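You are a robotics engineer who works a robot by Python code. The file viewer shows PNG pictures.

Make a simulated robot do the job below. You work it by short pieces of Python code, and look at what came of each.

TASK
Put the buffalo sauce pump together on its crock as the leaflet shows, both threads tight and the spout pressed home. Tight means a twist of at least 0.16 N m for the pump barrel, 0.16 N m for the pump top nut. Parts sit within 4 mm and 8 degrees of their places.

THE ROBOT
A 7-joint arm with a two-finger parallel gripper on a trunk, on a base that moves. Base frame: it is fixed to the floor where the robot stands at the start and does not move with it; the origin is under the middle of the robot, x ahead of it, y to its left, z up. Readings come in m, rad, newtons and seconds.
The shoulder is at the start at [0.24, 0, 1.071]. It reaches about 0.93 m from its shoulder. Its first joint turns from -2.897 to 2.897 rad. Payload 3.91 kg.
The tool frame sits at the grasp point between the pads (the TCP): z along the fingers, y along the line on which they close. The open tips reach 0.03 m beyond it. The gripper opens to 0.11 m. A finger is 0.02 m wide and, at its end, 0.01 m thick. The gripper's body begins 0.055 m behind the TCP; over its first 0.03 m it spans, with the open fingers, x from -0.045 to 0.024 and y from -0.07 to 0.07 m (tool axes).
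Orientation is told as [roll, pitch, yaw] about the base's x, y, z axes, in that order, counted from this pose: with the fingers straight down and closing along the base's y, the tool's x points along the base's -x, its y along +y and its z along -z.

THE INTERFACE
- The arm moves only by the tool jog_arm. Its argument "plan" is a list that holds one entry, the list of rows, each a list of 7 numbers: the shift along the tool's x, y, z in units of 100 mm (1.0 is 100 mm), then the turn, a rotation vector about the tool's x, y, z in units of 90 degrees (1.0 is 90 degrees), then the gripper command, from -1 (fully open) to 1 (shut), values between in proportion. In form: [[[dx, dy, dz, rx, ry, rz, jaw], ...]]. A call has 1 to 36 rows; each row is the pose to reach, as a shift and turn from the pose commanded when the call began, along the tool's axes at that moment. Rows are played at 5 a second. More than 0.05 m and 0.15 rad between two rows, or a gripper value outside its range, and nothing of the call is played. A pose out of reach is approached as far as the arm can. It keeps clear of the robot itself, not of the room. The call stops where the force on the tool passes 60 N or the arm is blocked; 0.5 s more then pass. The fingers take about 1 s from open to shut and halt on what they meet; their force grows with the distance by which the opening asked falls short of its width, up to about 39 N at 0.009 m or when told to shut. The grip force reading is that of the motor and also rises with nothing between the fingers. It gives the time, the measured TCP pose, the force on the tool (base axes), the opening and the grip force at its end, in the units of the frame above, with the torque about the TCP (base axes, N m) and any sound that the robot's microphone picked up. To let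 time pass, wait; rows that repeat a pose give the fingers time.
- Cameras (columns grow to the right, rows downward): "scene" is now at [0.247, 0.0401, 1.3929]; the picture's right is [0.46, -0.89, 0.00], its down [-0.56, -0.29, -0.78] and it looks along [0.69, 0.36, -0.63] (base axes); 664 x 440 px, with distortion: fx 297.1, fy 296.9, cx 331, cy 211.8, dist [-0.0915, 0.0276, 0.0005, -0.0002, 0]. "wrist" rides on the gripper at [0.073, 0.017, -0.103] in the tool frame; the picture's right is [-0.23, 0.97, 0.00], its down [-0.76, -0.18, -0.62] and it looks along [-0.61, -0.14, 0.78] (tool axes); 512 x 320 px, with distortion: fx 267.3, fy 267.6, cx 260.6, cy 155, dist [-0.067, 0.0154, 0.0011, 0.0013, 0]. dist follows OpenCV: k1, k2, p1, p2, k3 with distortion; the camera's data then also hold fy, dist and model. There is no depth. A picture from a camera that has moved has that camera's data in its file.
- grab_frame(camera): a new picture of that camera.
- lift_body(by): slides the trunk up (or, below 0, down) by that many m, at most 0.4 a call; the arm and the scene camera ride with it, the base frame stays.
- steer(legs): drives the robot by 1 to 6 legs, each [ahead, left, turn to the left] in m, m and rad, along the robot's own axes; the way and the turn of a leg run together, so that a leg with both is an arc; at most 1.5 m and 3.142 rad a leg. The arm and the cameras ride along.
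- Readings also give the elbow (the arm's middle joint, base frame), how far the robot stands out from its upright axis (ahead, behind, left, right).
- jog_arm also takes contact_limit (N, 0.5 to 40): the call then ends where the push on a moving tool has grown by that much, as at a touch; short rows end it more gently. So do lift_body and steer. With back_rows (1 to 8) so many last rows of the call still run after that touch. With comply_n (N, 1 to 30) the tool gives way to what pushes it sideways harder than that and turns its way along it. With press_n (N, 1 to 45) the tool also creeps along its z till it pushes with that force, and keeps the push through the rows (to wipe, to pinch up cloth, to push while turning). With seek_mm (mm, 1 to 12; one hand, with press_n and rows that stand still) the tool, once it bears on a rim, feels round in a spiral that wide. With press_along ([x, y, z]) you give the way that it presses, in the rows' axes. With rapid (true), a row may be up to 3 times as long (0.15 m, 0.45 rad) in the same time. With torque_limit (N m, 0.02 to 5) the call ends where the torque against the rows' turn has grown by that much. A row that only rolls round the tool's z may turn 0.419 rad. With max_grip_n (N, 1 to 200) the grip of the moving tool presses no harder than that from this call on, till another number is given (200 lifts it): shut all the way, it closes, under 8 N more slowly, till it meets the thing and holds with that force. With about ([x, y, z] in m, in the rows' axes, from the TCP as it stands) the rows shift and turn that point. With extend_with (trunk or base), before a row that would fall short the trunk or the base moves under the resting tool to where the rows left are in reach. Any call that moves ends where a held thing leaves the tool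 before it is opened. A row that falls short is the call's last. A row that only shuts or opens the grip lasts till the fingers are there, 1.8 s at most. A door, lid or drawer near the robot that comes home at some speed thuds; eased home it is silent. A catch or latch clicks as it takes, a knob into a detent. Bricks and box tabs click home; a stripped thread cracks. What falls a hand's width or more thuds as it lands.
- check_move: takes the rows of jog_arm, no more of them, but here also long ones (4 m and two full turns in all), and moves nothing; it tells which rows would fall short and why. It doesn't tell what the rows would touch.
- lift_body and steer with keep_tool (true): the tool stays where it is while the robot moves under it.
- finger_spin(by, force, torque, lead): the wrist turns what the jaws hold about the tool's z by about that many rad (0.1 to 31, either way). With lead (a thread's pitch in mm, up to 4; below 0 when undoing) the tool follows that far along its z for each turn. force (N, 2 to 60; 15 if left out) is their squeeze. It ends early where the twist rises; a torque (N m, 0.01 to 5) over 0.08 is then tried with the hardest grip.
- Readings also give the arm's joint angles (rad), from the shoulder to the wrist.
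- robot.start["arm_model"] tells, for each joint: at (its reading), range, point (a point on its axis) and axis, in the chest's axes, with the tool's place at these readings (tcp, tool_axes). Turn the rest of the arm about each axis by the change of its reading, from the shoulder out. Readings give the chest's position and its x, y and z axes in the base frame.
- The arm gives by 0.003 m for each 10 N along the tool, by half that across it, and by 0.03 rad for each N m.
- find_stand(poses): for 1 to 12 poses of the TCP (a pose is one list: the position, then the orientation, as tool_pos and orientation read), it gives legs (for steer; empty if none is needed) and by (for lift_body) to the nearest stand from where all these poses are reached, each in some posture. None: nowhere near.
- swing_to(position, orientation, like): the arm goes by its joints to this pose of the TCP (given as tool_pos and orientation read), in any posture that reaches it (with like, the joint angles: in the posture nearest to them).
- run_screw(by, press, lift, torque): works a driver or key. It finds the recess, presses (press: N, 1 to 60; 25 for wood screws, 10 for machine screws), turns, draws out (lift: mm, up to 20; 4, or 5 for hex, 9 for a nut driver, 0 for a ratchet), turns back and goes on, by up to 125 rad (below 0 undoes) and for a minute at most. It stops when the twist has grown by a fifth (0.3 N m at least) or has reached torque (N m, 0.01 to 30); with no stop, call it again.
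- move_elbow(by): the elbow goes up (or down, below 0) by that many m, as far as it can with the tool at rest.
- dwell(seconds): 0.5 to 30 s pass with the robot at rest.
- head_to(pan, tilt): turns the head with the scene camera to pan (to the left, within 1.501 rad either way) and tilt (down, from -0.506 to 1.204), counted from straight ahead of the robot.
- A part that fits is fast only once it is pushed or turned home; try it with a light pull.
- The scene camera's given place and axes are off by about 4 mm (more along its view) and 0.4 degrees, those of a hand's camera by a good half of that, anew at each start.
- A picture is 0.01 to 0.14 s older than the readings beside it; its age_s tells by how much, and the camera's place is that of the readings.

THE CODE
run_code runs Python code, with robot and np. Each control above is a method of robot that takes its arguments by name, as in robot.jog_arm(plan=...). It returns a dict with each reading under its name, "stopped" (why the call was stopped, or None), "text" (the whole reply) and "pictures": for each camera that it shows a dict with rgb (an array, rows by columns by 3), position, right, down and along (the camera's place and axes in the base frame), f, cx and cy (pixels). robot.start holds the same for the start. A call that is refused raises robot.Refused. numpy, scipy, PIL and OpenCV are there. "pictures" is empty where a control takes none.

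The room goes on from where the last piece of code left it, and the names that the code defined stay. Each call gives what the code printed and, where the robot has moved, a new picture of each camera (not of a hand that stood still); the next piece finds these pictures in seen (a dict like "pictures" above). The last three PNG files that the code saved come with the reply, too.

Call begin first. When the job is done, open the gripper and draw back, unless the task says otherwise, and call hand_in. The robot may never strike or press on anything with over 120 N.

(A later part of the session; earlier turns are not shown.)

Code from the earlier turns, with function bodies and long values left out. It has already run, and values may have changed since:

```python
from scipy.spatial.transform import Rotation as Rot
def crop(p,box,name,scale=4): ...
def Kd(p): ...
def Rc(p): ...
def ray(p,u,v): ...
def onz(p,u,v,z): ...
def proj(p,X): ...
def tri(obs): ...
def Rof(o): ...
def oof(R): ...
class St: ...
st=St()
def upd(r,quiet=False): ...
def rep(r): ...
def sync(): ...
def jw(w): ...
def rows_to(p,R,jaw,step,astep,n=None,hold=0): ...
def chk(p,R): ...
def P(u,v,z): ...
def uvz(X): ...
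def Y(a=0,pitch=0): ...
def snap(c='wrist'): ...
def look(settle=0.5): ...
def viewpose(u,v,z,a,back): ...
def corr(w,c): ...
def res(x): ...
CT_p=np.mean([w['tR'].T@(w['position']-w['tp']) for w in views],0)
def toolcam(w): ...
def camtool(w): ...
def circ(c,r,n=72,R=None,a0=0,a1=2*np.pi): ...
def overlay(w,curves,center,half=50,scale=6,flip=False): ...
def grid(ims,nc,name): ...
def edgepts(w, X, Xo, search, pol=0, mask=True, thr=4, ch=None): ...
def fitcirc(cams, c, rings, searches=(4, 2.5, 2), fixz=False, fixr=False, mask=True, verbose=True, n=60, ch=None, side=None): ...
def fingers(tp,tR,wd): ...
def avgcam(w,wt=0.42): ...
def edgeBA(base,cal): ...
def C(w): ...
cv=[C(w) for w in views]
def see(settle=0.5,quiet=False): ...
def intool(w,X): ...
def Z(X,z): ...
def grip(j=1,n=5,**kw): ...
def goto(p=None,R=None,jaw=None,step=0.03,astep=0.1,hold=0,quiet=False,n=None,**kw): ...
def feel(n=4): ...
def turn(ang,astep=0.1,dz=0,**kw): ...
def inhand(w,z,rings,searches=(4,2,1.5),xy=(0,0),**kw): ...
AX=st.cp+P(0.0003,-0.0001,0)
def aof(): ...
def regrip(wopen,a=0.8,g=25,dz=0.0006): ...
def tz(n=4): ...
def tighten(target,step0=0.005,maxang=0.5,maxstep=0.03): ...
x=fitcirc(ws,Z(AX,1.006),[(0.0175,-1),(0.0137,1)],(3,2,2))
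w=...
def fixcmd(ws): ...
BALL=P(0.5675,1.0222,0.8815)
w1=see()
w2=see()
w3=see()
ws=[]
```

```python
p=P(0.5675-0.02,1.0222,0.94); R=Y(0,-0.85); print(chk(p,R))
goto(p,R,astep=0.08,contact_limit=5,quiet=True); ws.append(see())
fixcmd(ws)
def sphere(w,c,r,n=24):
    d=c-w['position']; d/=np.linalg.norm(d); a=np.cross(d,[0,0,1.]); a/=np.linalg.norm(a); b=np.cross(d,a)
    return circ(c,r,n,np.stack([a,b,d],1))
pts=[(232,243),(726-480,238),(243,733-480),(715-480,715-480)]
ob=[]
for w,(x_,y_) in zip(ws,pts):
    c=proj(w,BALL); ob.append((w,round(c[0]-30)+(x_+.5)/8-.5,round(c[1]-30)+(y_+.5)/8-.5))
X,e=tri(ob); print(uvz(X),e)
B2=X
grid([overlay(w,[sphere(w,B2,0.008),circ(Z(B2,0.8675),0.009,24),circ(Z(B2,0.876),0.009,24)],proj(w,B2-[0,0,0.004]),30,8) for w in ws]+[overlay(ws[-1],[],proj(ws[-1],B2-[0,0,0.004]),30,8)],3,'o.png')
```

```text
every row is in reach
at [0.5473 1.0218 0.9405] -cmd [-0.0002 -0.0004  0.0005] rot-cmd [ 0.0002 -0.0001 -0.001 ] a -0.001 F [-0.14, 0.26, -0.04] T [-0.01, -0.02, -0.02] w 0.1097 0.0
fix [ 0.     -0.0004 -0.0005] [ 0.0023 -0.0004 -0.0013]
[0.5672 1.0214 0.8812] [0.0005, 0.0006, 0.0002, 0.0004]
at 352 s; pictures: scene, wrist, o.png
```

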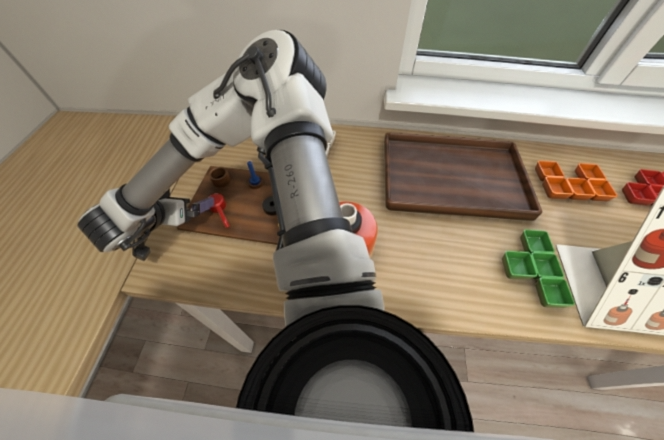

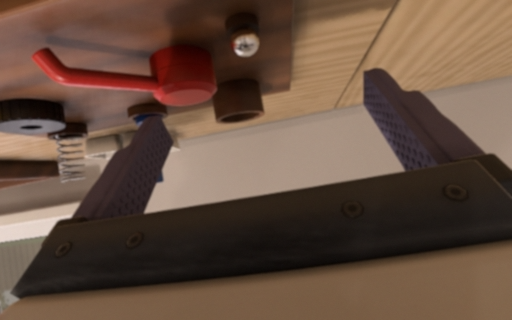

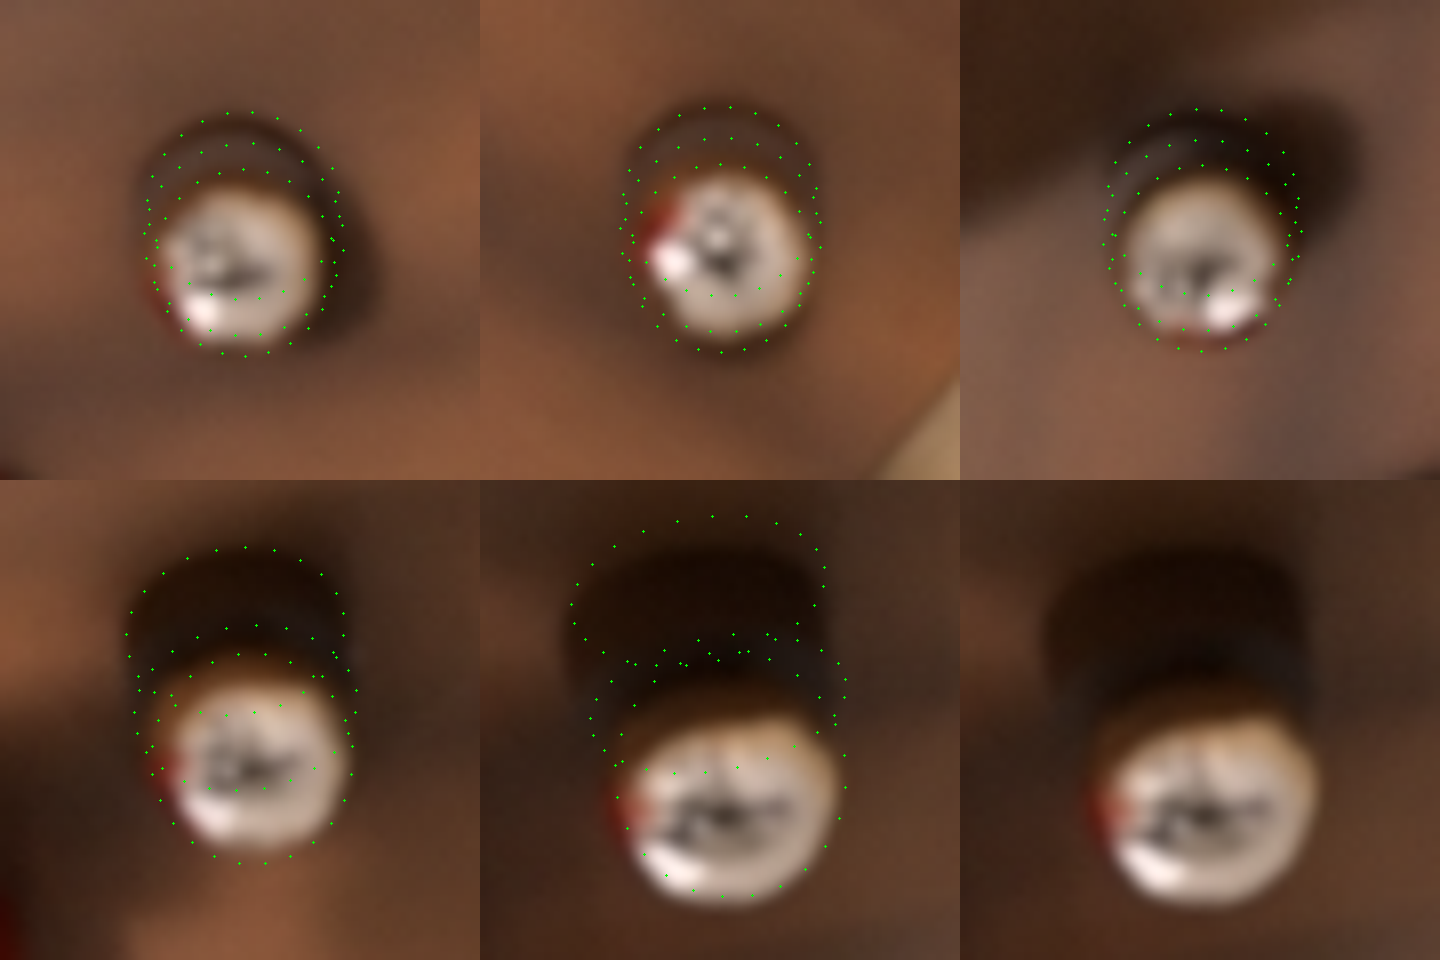

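```python
BALL=P(0.5672,1.0213,0.8815)
goto(P(0.56,1.02,0.97),Y(0,-0.5),quiet=True)
goto(P(0.618,1.025,0.96),Y(-0.9),jaw=jw(0.004),quiet=True,hold=3); w=see()
goto(P(0.618,1.025,0.906),step=0.008,contact_limit=3,quiet=True); w1=see()
r=goto(P(0.618,1.025,0.892),step=0.0006,contact_limit=2); w2=see(); print(uvz(st.cp))
goto(P(0.618,1.025,0.95),step=0.015,quiet=True)
grid([overlay(w2,fingers(w2['ap'],w2['aR'],0.004),(260,110),60,6)],1,'o.png')
```

```text
at [0.6176 1.0252 0.9615] -cmd [-0.0004  0.0002  0.0015] rot-cmd [0.0014 0.0033 0.0001] a -0.9 F [-0.2, 0.2, 0.1] T [0.01, -0.01, 0.0] w 0.004 0.1
at [0.6183 1.026  0.9051] -cmd [ 0.0003  0.001  -0.0009] rot-cmd [0.0011 0.003  0.0002] a -0.9 F [0.06, -0.05, -0.37] T [0.04, 0.01, -0.02] w 0.004 0.1
t 363.3 p [1.0132, 0.6387, 0.9007] o [-0.004, 0.002, -1.364] F [0.9, 0.0, 0.2] T [0.0, 0.0, 0.02] w 0.004 gf 0.1 stop stopped in row 13: the force on the tool changed by as much as was asked; the commanded pose now lies on the row's line, as far along as the tool got q [-0.028, 1.642, -1.796, 1.433, -1.463, 1.358, -0.782]
   >> joints allow a turn about the tool's z of: [3.84, -2.094]
   >> stopped in row 13: the force on the tool changed by as much as was asked; the commanded pose now lies on the row's line, as far along as the tool got
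at [0.6183 1.0252 0.9   ] -cmd [ 0.0003  0.0002 -0.0007] rot-cmd [0.001  0.0036 0.0007] a -0.899 F [0.14, 0.34, 0.04] T [0.03, 0.0, 0.02] w 0.004 0.1
[0.618  1.025  0.9007]
at 365 s; pictures: scene, wrist, o.png
```

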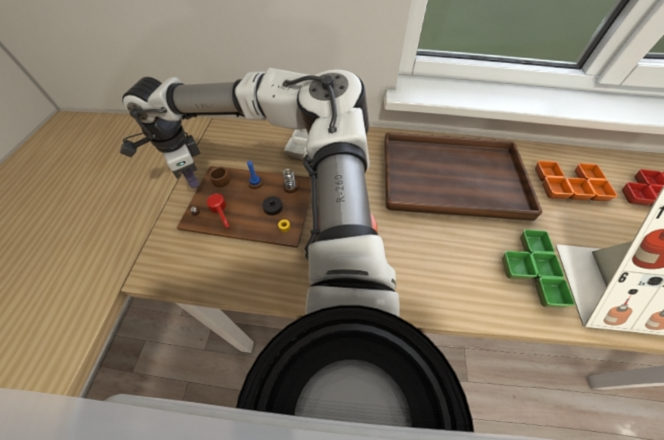

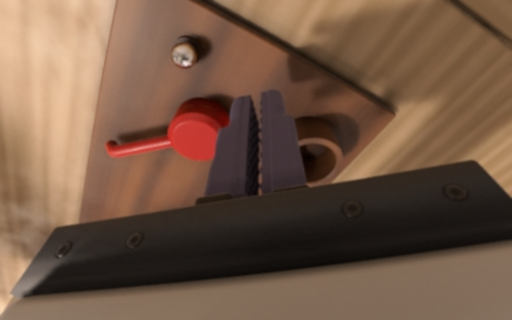

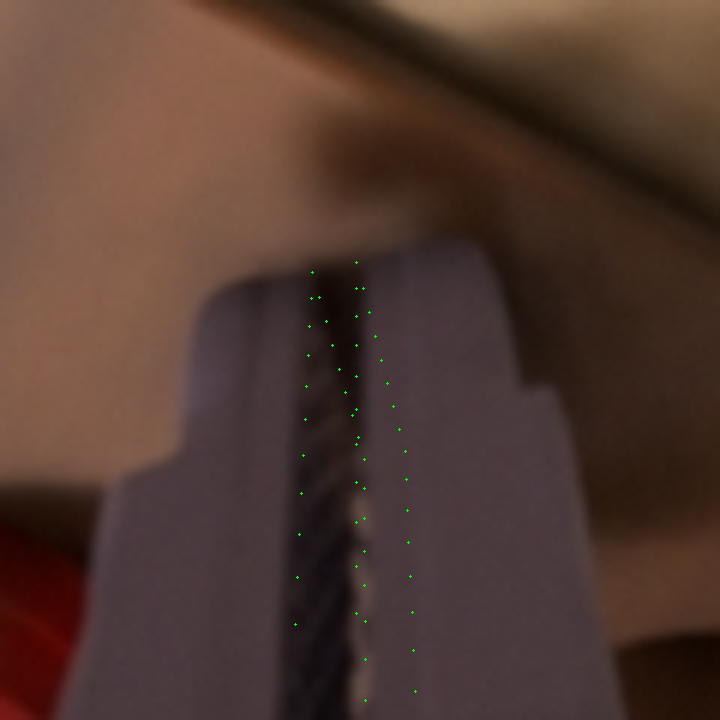

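```python
TIP=0.032
goto(Z(BALL,0.95),Y(-0.9),jaw=jw(0.034),hold=2,quiet=True); w1=see()
goto(Z(BALL,0.9098),step=0.006,contact_limit=3,quiet=True); w=see()
print(intool(w,BALL))
grid([overlay(w,fingers(w['ap'],w['aR'],0.034)+[sphere(w,BALL,0.008)],(260,110),60,6)],1,'o.png')
```

```text
at [0.5674 1.0205 0.9492] -cmd [ 0.0002 -0.0008 -0.0008] rot-cmd [ 0.0016 -0.0009  0.0014] a -0.899 F [-0.05, 0.19, -0.31] T [-0.04, -0.01, -0.02] w 0.0343 0.2
at [0.5674 1.0213 0.9094] -cmd [ 0.0002  0.     -0.0004] rot-cmd [ 0.0023 -0.0004  0.0014] a -0.899 F [0.12, 0.17, -0.14] T [0.0, -0.01, 0.03] w 0.0343 0.1
[ 4.61092746e-05 -2.16151040e-04  2.78764145e-02]
at 369 s; pictures: scene, wrist, o.png
```

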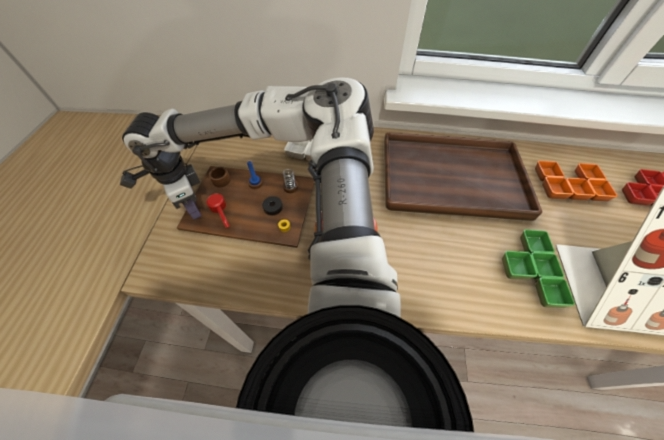

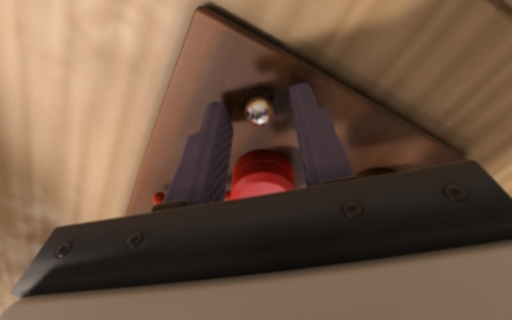

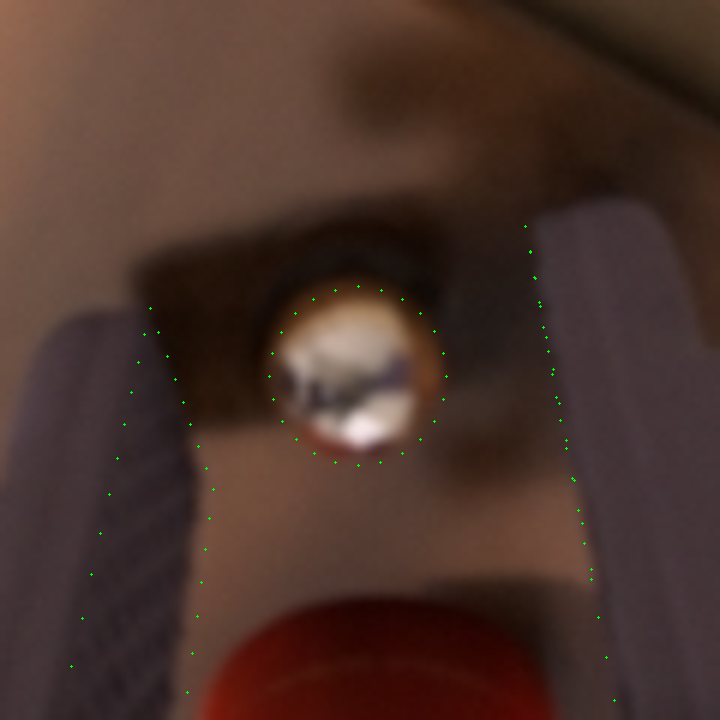

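```python
grip(jw(0.024),3)
grip(1,6,max_grip_n=12); w=see()
goto(st.cp+[0,0,0.015],step=0.004,quiet=True); w2=see()
grid([overlay(v,[sphere(v,v['ap']+v['aR']@[0,0,0.028],0.008)],(260,110),50,6) for v in (w,w2)],2,'o.png')
```

```text
t 370.4 p [0.9659, 0.6587, 0.9091] o [0.002, 0.003, -1.364] F [-0.1, -0.4, -1.1] T [0.01, 0.0, 0.0] w 0.024 gf 0.1 stop None q [0.002, 1.677, -1.789, 1.614, -1.471, 1.347, -0.634]
   >> mean force: [-0.11, -0.16, 0.26]
   >> joints allow a turn about the tool's z of: [3.665, -2.269]
t 372.6 p [0.9657, 0.6586, 0.9091] o [0.001, 0.003, -1.364] F [-0.7, -0.5, -0.5] T [0.01, 0.0, 0.0] w 0.0143 gf 10.8 stop None q [0.002, 1.677, -1.789, 1.614, -1.471, 1.347, -0.634]
   >> mean force: [-0.03, -0.07, 0.18]
   >> joints allow a turn about the tool's z of: [3.665, -2.269]
at [0.5674 1.0212 0.9094] -cmd [ 0.0002 -0.0001 -0.0004] rot-cmd [0.0021 0.0003 0.0015] a -0.899 F [-0.22, -0.18, -0.18] T [0.0, 0.02, -0.02] w 0.0143 11.4
at [0.5662 1.0213 0.9253] -cmd [-0.001   0.      0.0005] rot-cmd [ 0.0029 -0.0002  0.0009] a -0.899 F [-0.18, 0.21, -0.49] T [0.03, 0.01, -0.06] w 0.0143 11.4
at 375 s; pictures: scene, wrist, o.png
```

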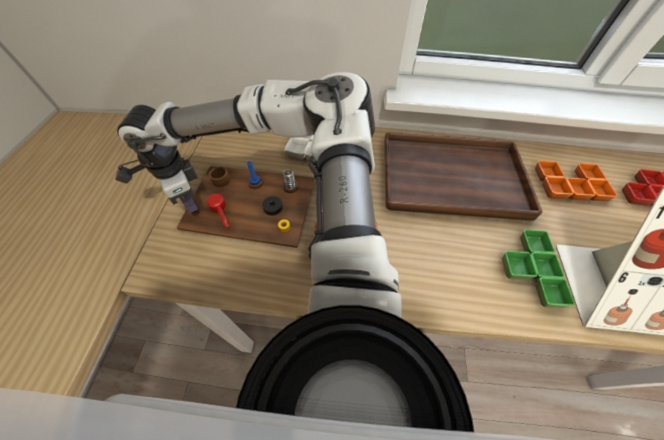

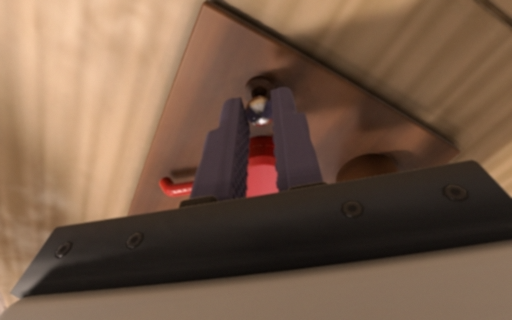

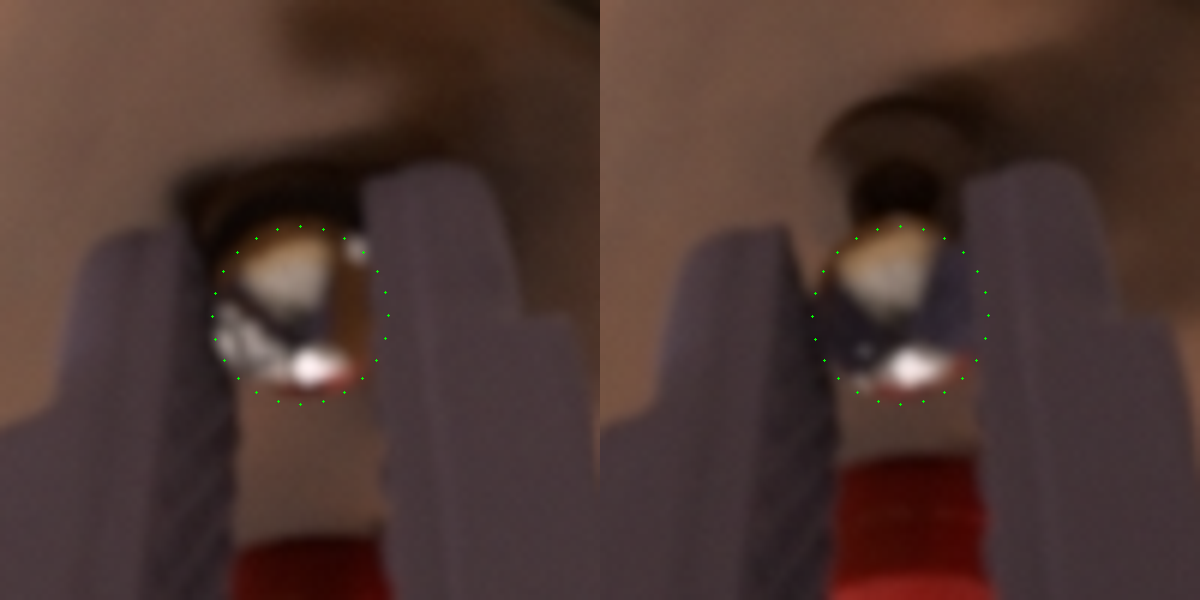

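```python
TOP=P(0.5137,0.6466,1.0047)
goto(Z(st.cp,1.065),step=0.015,quiet=True); w0=see()
goto(Z(TOP,1.065),Y(0),step=0.018,astep=0.06,quiet=True); w1=see()
goto(Z(TOP,1.039),step=0.004,contact_limit=3,quiet=True); w=see()
grid([overlay(v,[sphere(v,v['ap']+v['aR']@[0,0,0.028],0.008),circ(TOP,0.0137,30),circ(TOP,0.0175,30)],(260,100),50,6) for v in (w0,w1,w)],3,'o.png')
```

```text
at [0.5658 1.021  1.0638] -cmd [-0.0014 -0.0003 -0.0012] rot-cmd [ 0.0015 -0.0006  0.0017] a -0.898 F [0.05, -0.35, 0.09] T [0.01, 0.03, -0.01] w 0.0143 11.3
at [0.514  0.6465 1.0632] -cmd [ 0.0003 -0.0001 -0.0018] rot-cmd [-0.0027  0.0001  0.001 ] a 0.001 F [-0.35, -0.3, 0.05] T [0.03, -0.01, -0.03] w 0.0143 11.3
at [0.5151 0.6467 1.0382] -cmd [ 0.0014  0.0001 -0.0008] rot-cmd [-0.0039 -0.0008  0.0017] a 0.002 F [0.27, 0.02, -0.52] T [-0.01, -0.01, -0.01] w 0.0143 11.1
at 385 s; pictures: scene, wrist, o.png
```

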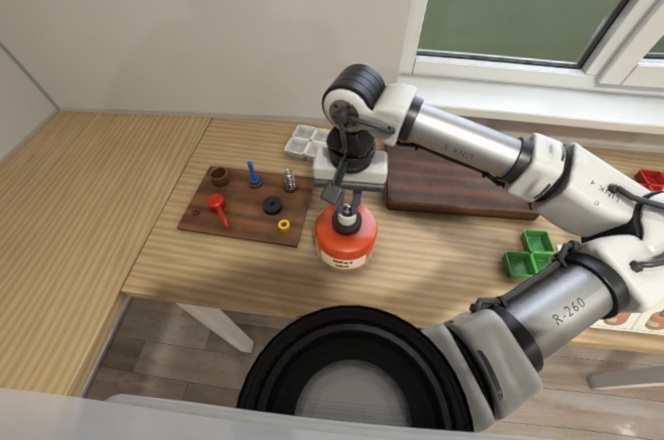

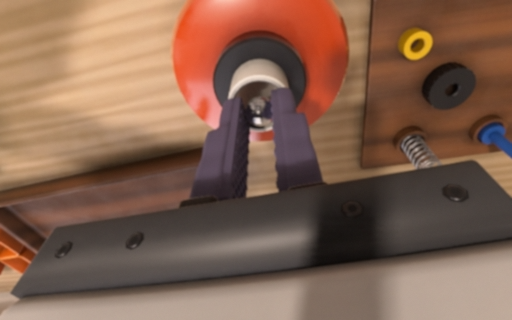

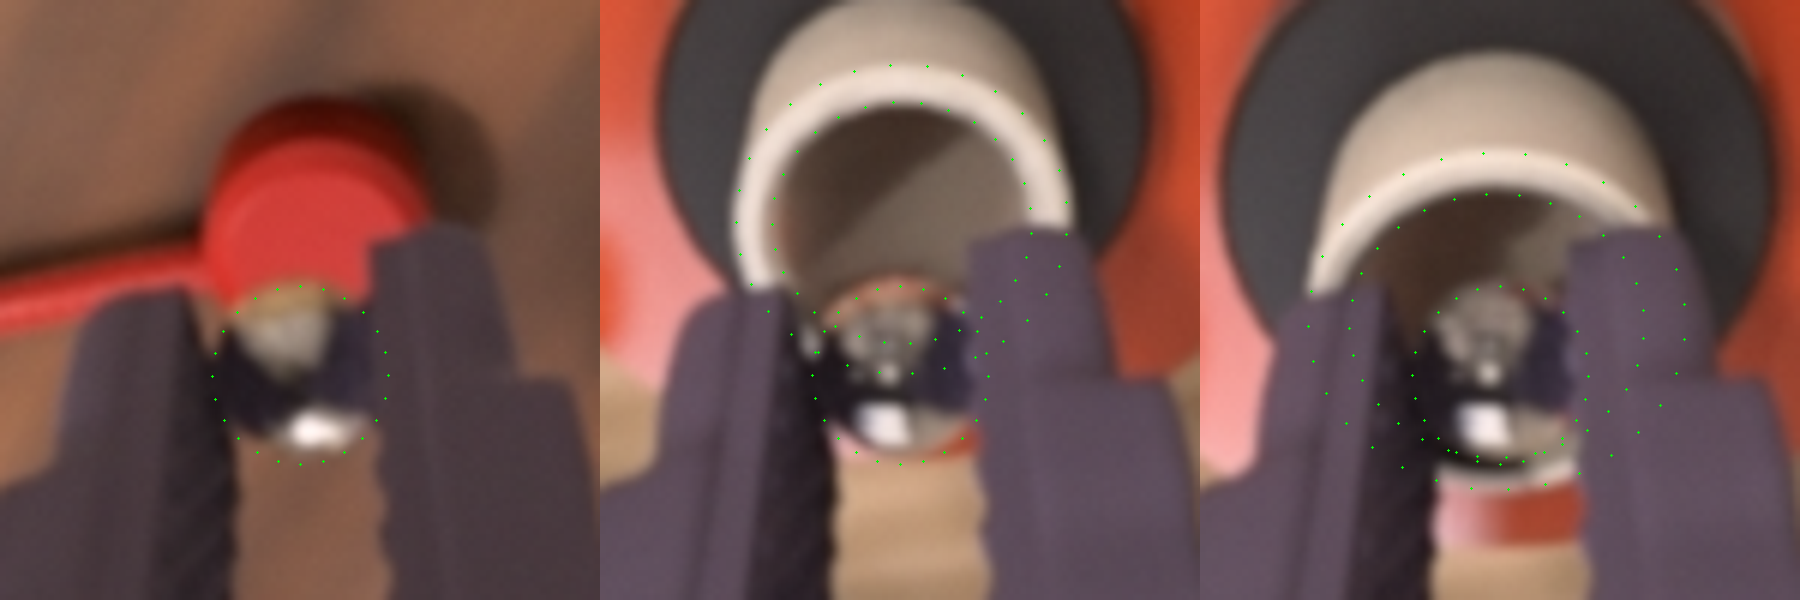

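```python
grip(jw(0.023),5); r=robot.dwell(seconds=1.5); upd(r)
goto(Z(TOP,1.08),jaw=jw(0.06),step=0.015,quiet=True)
def lookdown(T,zc,a=0,pitch=0.4):
    R=Y(a,pitch); p=Z(T,zc)-R@CT_p
    return p,R
p,R=lookdown(TOP,1.19); print(uvz(p),chk(p,R))
goto(p,R,jaw=-1,quiet=True); w=see()
grid([overlay(w,[],proj(w,TOP),36,10)],1,'o.png')
```

```text
t 386.9 p [0.7509, 0.3472, 1.0384] o [-0.004, -0.004, -0.464] F [-0.3, 0.1, 0.1] T [0.0, 0.0, -0.02] w 0.0225 gf 0.1 stop None q [1.147, 1.649, -1.33, 2.361, -1.346, 1.682, -1.887]
   >> mean force: [0.16, -0.12, -0.04]
   >> joints allow a turn about the tool's z of: [3.491, -1.047]
   >> heard: thud
t 388.4 p [0.7509, 0.3472, 1.0384] o [-0.004, -0.004, -0.464] F [0.3, 0.5, 0.8] T [0.02, 0.0, 0.01] w 0.0225 gf 0.1 stop None q [1.147, 1.649, -1.33, 2.361, -1.346, 1.682, -1.887]
   >> mean force: [-0.13, 0.26, -0.17]
[0.541  0.6292 1.0667] every row is in reach
at [0.5419 0.6286 1.0661] -cmd [ 0.0009 -0.0006 -0.0006] rot-cmd [0.0047 0.     0.0016] a 0.003 F [-0.34, 0.1, -0.27] T [0.01, -0.01, -0.02] w 0.1097 0.1
at 391 s; pictures: scene, wrist, o.png
```

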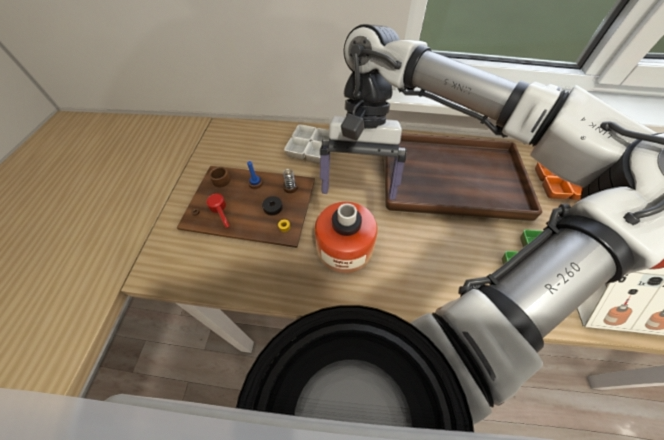

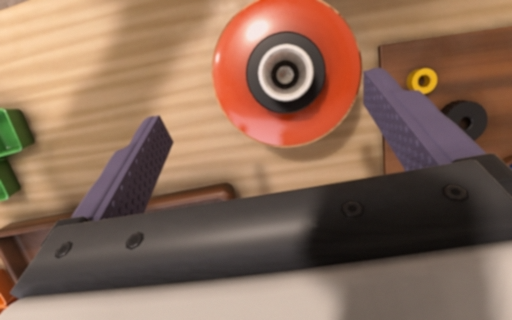

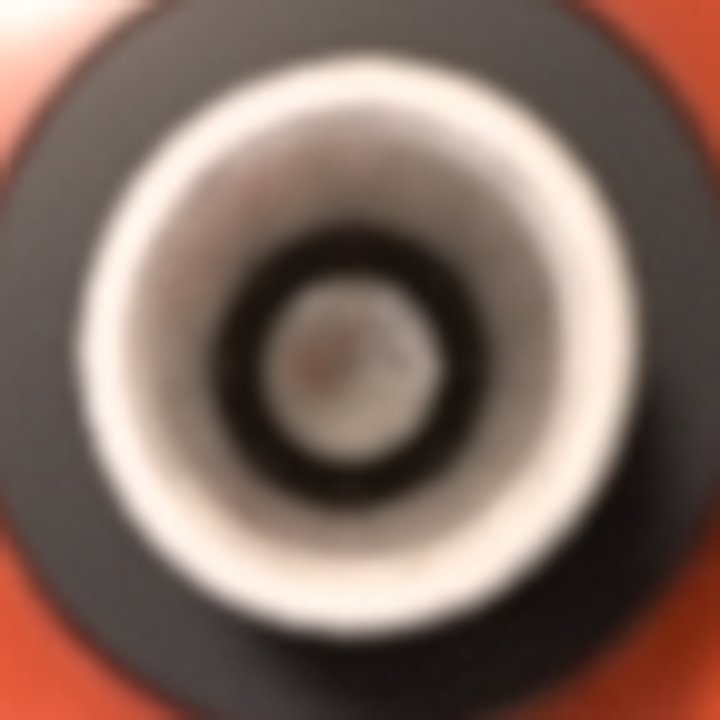

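```python
X,e=tri([(cv[2],335/1.6,260/1.6),(cv[3],(1084-819.2)/1.6,157/1.6),(cv[7],(1405-819.2)/1.6,(812-768)/1.6),(cv[1],183,105)]); print(uvz(X),e)
SPR=X
goto(P(0.60,0.72,1.08),Y(0),quiet=True)
ws=[]
su,sv,_=uvz(SPR)
for a,z,back,pitch in ((0,1.02,0,0),(0.9,1.02,0,0),(-1.0,1.02,0,0),(-2.2,1.02,0,0),(0.0,0.985,0.045,-0.6)):
    p,_=viewpose(su,sv,z,a,back); R=Y(a,pitch)
    if pitch: goto(P(su,sv,1.02),Y(0),astep=0.2,quiet=True)
    goto(p,R,astep=0.15,quiet=True); ws.append(see())
grid([overlay(w,[circ(SPR,0.0115,24),circ(Z(SPR,0.868),0.017,24)],proj(w,SPR-[0,0,0.025]),50,5) for w in ws],3,'o.png')
```

```text
[0.6696 0.8002 0.9259] [0.0014, 0.0003, 0.0007, 0.0016]
at [0.6689 0.7985 1.0198] -cmd [-0.0007 -0.0017 -0.0002] rot-cmd [-0.0014 -0.0024  0.0004] a 0.0 F [0.11, 0.13, 0.16] T [-0.03, 0.02, 0.01] w 0.1097 0.0
at [0.67   0.8006 1.0189] -cmd [ 0.0004  0.0004 -0.0011] rot-cmd [ 0.0032 -0.0005  0.0037] a 0.904 F [0.27, 0.08, -0.06] T [0.01, 0.01, 0.0] w 0.1097 0.0
at [0.6698 0.8011 1.0198] -cmd [ 0.0002  0.0009 -0.0002] rot-cmd [ 0.0032 -0.0024  0.0006] a -0.999 F [-0.01, -0.09, 0.07] T [0.01, -0.02, -0.01] w 0.1097 0.0
at [0.6696 0.801  1.0195] -cmd [-0.      0.0008 -0.0005] rot-cmd [ 0.0026 -0.0026  0.0056] a -2.194 F [0.19, 0.03, -0.24] T [0.0, 0.02, -0.03] w 0.1097 0.1
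at [0.6252 0.8005 0.9857] -cmd [0.0006 0.0003 0.0007] rot-cmd [-0.0028  0.0006  0.0037] a 0.006 F [0.3, -0.25, -0.28] T [0.0, 0.01, 0.0] w 0.1097 0.0
at 407 s; pictures: scene, wrist, o.png
```

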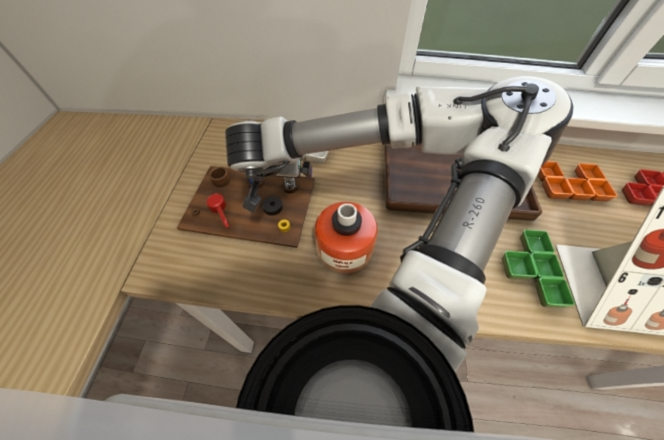

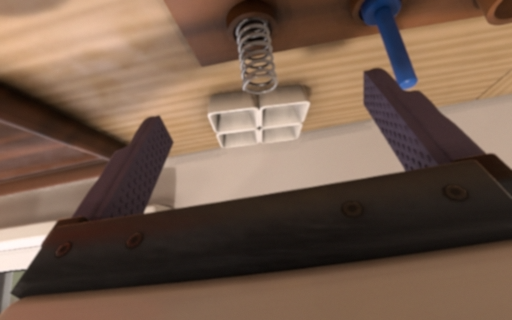

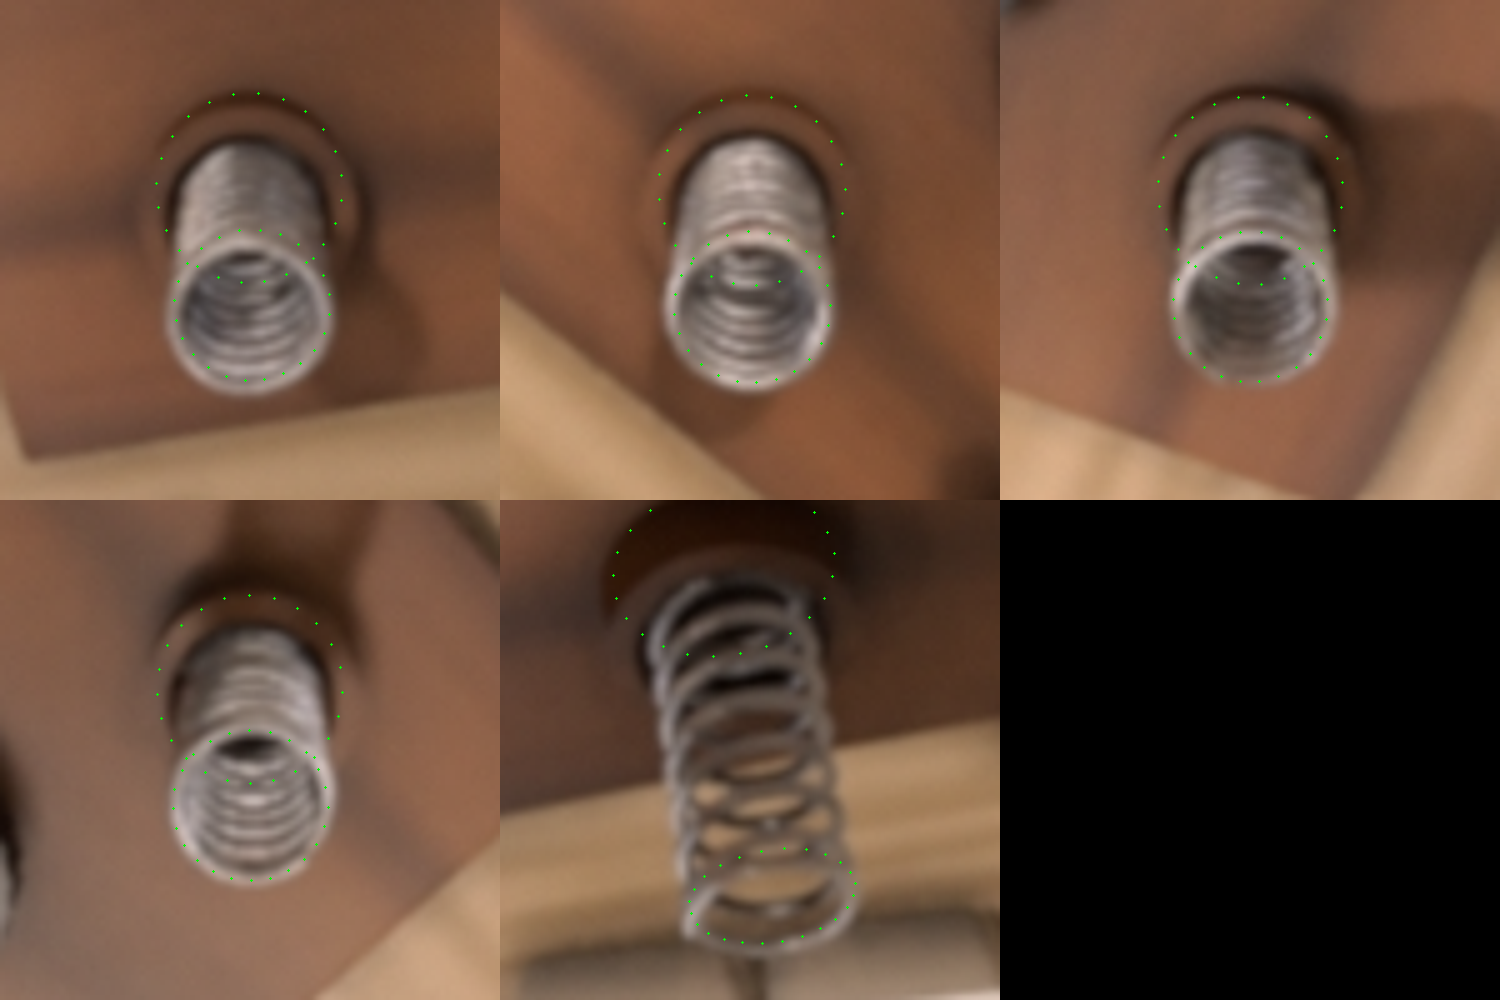

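```python
fixcmd(ws)
x=fitcirc(ws,SPR+[0,0,0.001],[(0.0124,-1)],(2.5,2),side=(-1,0.3))
x2=fitcirc(ws[:4],x[:3],[(0.0098,1)],(1.5,1.5))
hold=fitcirc(ws[:4],Z(x[:3],0.878),[(0.0142,1)],(2,1.5),side=(-0.2,1))
SPR=x[:3].copy()
goto(Z(SPR,1.0),Y(0),jaw=jw(0.042),quiet=True,hold=2)
goto(Z(SPR,0.944),step=0.008,contact_limit=3,quiet=True); w=see()
x=inhand(w,0.944-SPR[2],[(0.0122,-1)],fixz=True,side=(-1,0.3))
grid([overlay(w,fingers(w['ap'],w['aR'],0.042)+[circ(SPR,0.0122,30),circ(Z(SPR,0.868),0.0122,30)],(260,100),70,6)],1,'o.png')
```

```text
fix [ 0.0001  0.0001 -0.0002] [ 0.001  -0.0015  0.0028]
c [0.6702 0.7999 0.9274] r [0.0122] n 173 mad 0.26
c [0.6703 0.8    0.9263] r [0.0102] n 206 mad 0.34
c [0.6704 0.8004 0.8793] r [0.0151] n 124 mad 0.22
at [0.6713 0.7991 0.9429] -cmd [ 0.0012 -0.0007 -0.0011] rot-cmd [0.0008 0.0038 0.0037] a 0.004 F [-0.38, -0.19, -0.14] T [0.03, 0.0, 0.0] w 0.0439 0.2
in tool [0.0005 0.0001 0.0166] r [0.0119] world [0.6707 0.7993 0.9263]
at 413 s; pictures: scene, wrist, o.png
```

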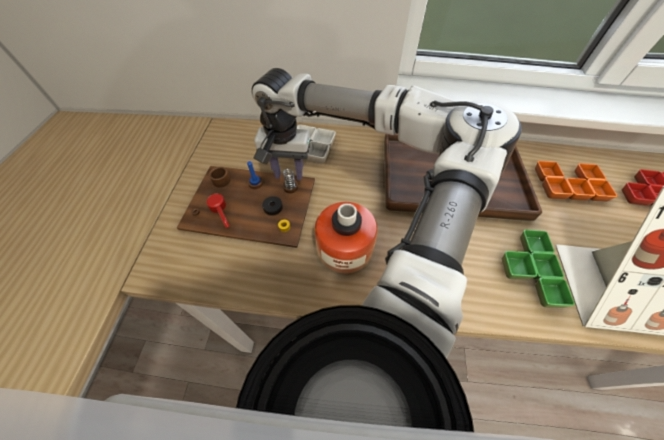

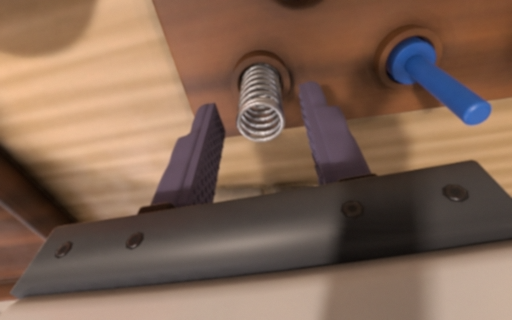

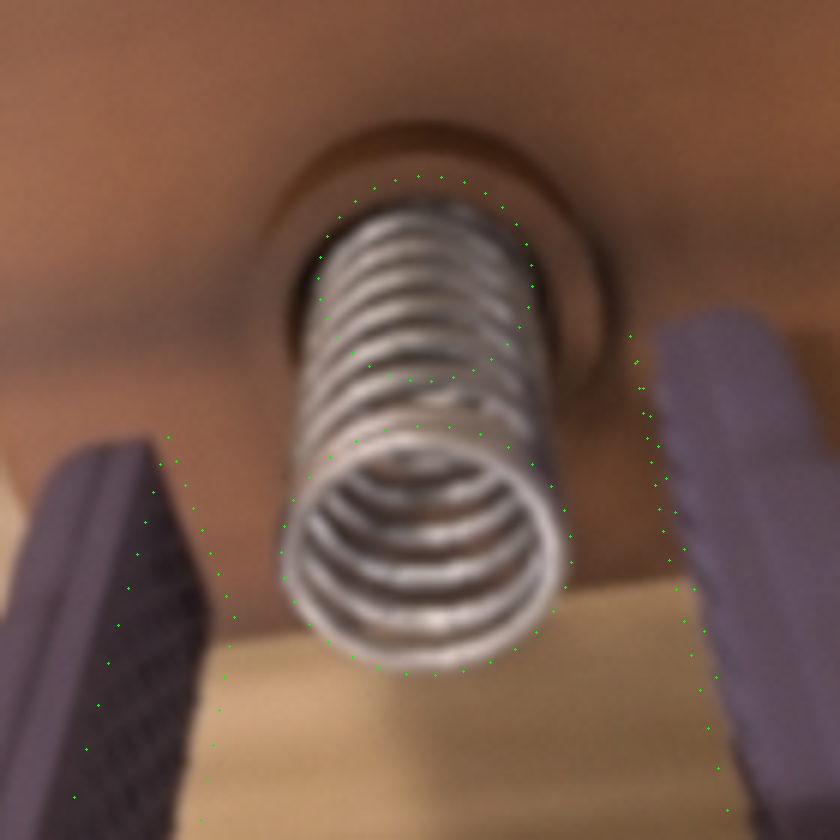

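```python
grip(jw(0.032),3)
grip(1,6,max_grip_n=10); w=see()
goto(st.cp+[0,0,0.03],step=0.005,contact_limit=4,quiet=True); w2=see()
goto(Z(st.cp,1.10),step=0.015,quiet=True); w3=see()
def tl(v,x,y,z): return v['ap']+v['aR']@np.array([x,y,z])
for v in (w,w2,w3): x=inhand(v,0.0162,[(0.012,-1)],fixz=True,side=(-1,0.3))
grid([overlay(v,[circ(tl(v,0,0,0.0162),0.012,30,v['aR']),circ(tl(v,0,0,0.0755),0.012,30,v['aR'])],(260,100),50,6) for v in (w,w2,w3)],3,'o.png')
```

```text
t 414.2 p [0.9587, 0.4134, 0.9433] o [0.0, 0.002, -0.463] F [-0.2, 0.5, 0.5] T [-0.02, 0.01, 0.02] w 0.0319 gf 0.1 stop None q [0.548, 1.669, -1.681, 1.758, -1.492, 1.445, -1.927]
   >> mean force: [0.12, 0.02, -0.32]
   >> joints allow a turn about the tool's z of: [5.061, -1.047]
t 416.4 p [0.9587, 0.4134, 0.9433] o [0.0, 0.002, -0.463] F [0.6, 0.2, -1.0] T [0.0, -0.02, -0.01] w 0.0244 gf 5.7 stop None q [0.548, 1.669, -1.681, 1.758, -1.492, 1.445, -1.927]
   >> mean force: [0.03, -0.06, 0.1]
   >> joints allow a turn about the tool's z of: [5.061, -1.047]
at [0.6712 0.7992 0.9428] -cmd [ 0.0011 -0.0007 -0.0012] rot-cmd [0.0008 0.0038 0.0036] a 0.004 F [0.23, 0.23, 0.15] T [-0.01, 0.02, 0.0] w 0.0244 6.0
at [0.6699 0.7999 0.974 ] -cmd [-0.0002  0.     -0.    ] rot-cmd [0.0015 0.0021 0.0025] a 0.003 F [-0.12, 0.01, -0.3] T [-0.01, 0.02, 0.03] w 0.0244 5.8
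at [0.6697 0.7983 1.1003] -cmd [-0.0004 -0.0016  0.0003] rot-cmd [0.0004 0.0033 0.0024] a 0.002 F [-0.11, 0.17, 0.25] T [0.0, -0.02, 0.01] w 0.0244 6.8
in tool [0.0008 0.     0.0162] r [0.0117] world [0.6704 0.7992 0.9266]
in tool [0.0008 0.     0.0162] r [0.0117] world [0.6691 0.7999 0.9578]
in tool [0.0013 0.0001 0.0162] r [0.0116] world [0.6683 0.7984 1.0841]
at 422 s; pictures: scene, wrist, o.png
```

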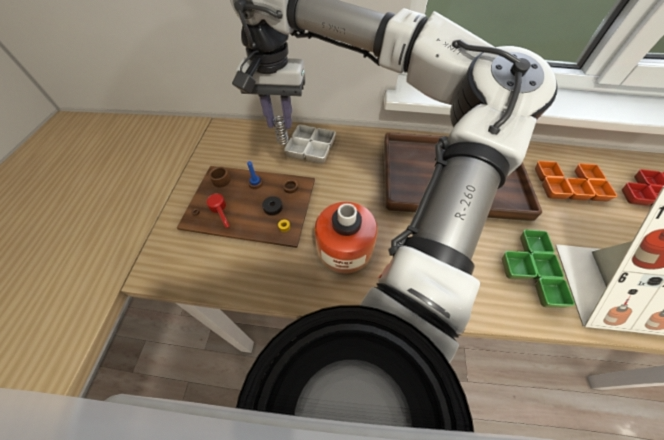

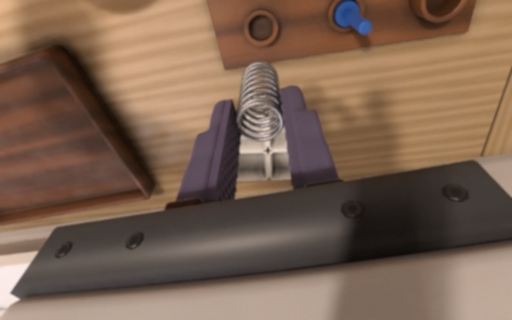

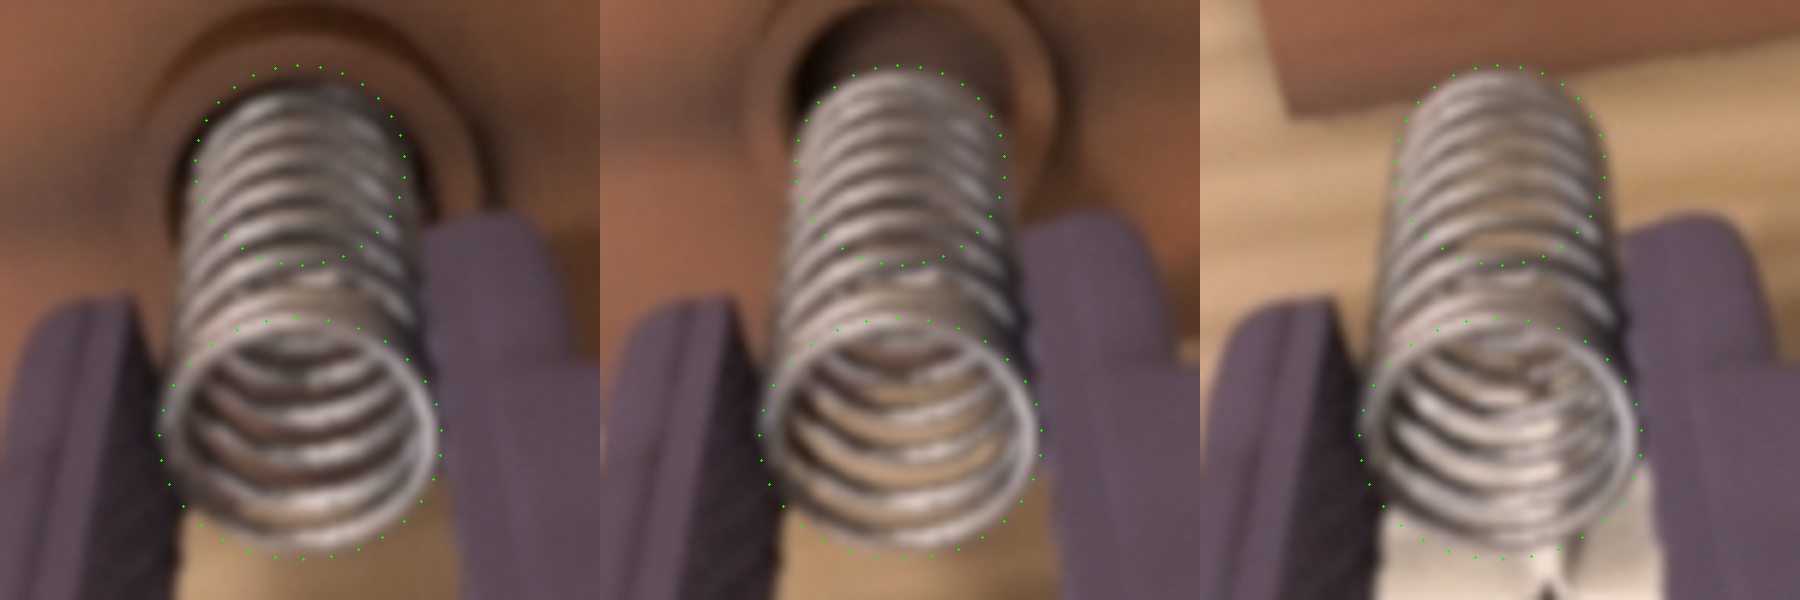

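```python
goto(Z(st.cp,1.11),quiet=True)
goto(Z(TOP,1.11),Y(0),step=0.018,quiet=True); w1=see()
goto(Z(TOP,1.084),step=0.005,contact_limit=2.5,quiet=True); w=see()
for v in (w1,w):
    x=fitcirc([v],TOP,[(0.0177,-1),(0.0134,1)],(2.5,2),fixz=True,fixr=True,mask=False,side=(-0.1,1)); print(intool(v,x[:3]).round(4))
grid([overlay(v,[circ(tl(v,0,0,0.0755),0.012,30,v['aR']),circ(TOP,0.0134,40)],(260,85),45,8) for v in (w1,w)],2,'o.png')
```

```text
at [0.5145 0.6459 1.1093] -cmd [ 0.0008 -0.0007 -0.0007] rot-cmd [0.0004 0.0024 0.0028] a 0.003 F [-0.27, -0.03, -0.43] T [0.0, 0.0, 0.0] w 0.0244 6.3
at [0.5132 0.6459 1.083 ] -cmd [-0.0005 -0.0007 -0.001 ] rot-cmd [0.0004 0.0039 0.0029] a 0.003 F [-0.15, -0.03, 0.03] T [0.02, -0.01, -0.01] w 0.0244 6.5
c [0.514  0.6464 1.0047] r [0.0177 0.0134] n 65 mad 0.22
[0.0003 0.0005 0.1046]
c [0.5125 0.6461 1.0047] r [0.0177 0.0134] n 60 mad 0.46
[0.0005 0.0003 0.0783]
at 428 s; pictures: scene, wrist, o.png
```

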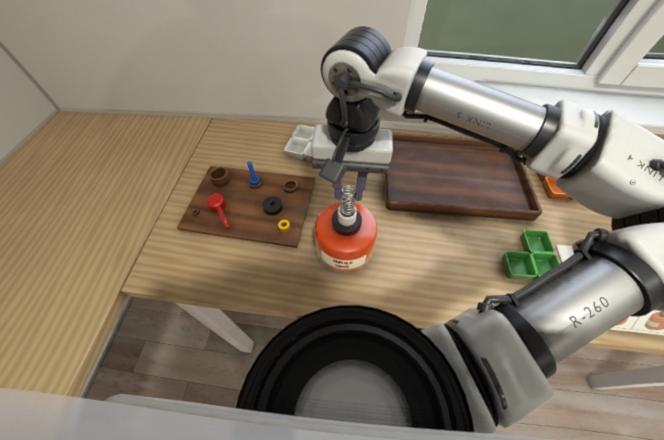

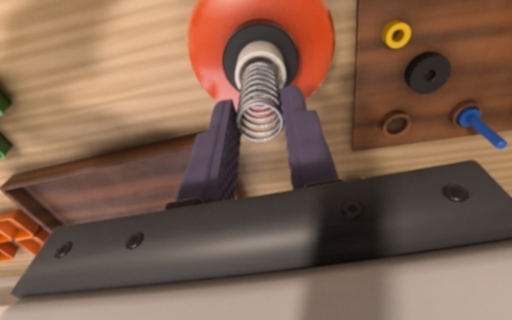

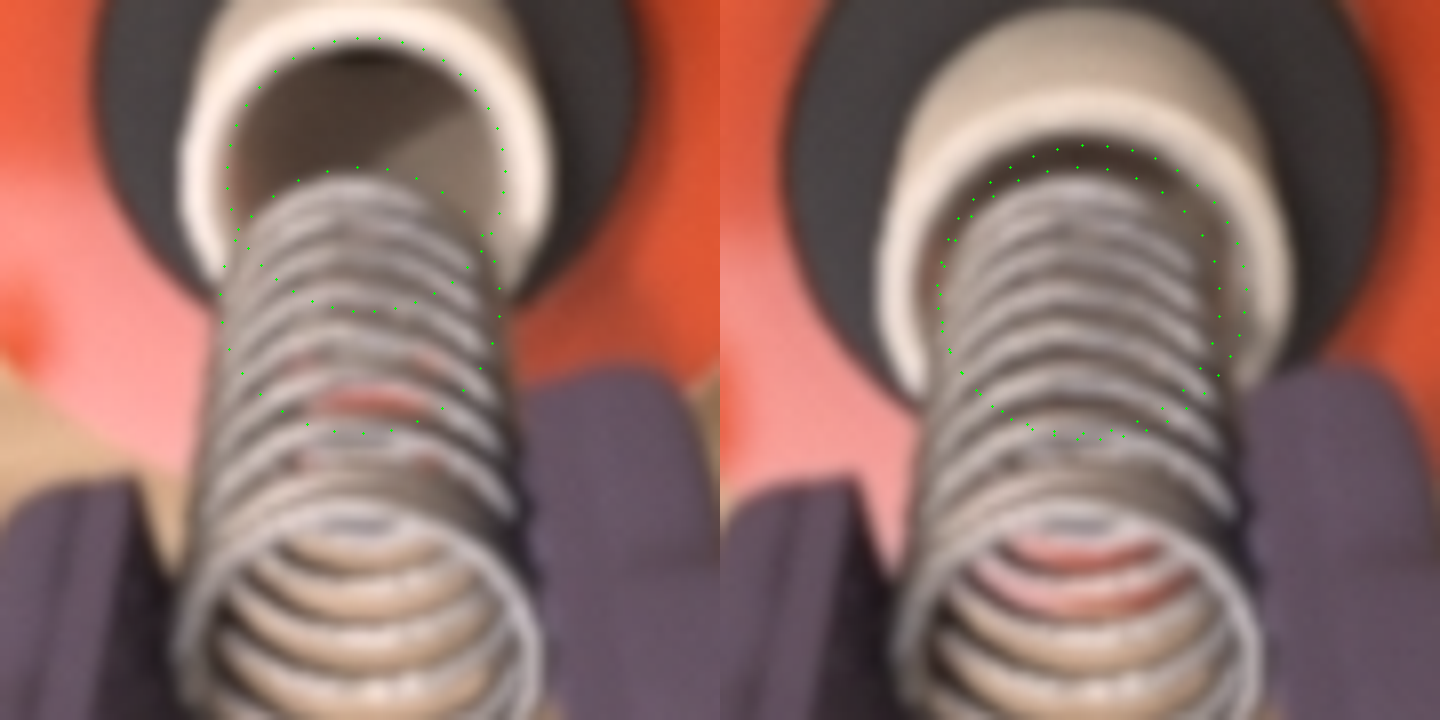

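```python
goto(st.cp+P(-0.0007,0.0003,0),n=1,quiet=True)
r=goto(Z(st.cp,1.07),step=0.0015,contact_limit=2.5); w1=see()
if not r['stopped']:
    r=goto(Z(st.cp,1.0395),step=0.003,contact_limit=2.5); w=see()
grid([overlay(v,[],(260,95),55,6) for v in (w1,w)],2,'o.png')
```

```text
t 431.1 p [0.7483, 0.3487, 1.0691] o [-0.001, 0.004, -0.462] F [0.2, 0.9, 0.0] T [0.0, -0.03, 0.03] w 0.0244 gf 6.1 stop None q [1.168, 1.758, -1.281, 2.34, -1.232, 1.644, -1.915]
   >> joints allow a turn about the tool's z of: [1.92, -1.047]
at [0.5127 0.6473 1.0684] -cmd [-0.0003  0.0004 -0.0016] rot-cmd [0.0003 0.004  0.0035] a 0.003 F [-0.38, 0.25, -0.58] T [-0.01, 0.01, -0.04] w 0.0244 6.4
t 434.2 p [0.7493, 0.347, 1.0382] o [-0.001, 0.002, -0.462] F [0.4, -0.5, -0.1] T [0.01, 0.0, -0.02] w 0.0244 gf 6.1 stop None q [1.166, 1.724, -1.36, 2.367, -1.309, 1.607, -1.906]
   >> joints allow a turn about the tool's z of: [2.618, -1.047]
at [0.5136 0.6467 1.038 ] -cmd [ 0.0006 -0.0002 -0.0015] rot-cmd [0.0009 0.0022 0.0036] a 0.004 F [0.48, 0.24, -0.27] T [-0.02, 0.0, -0.01] w 0.0244 5.8
at 435 s; pictures: scene, wrist, o.png
```

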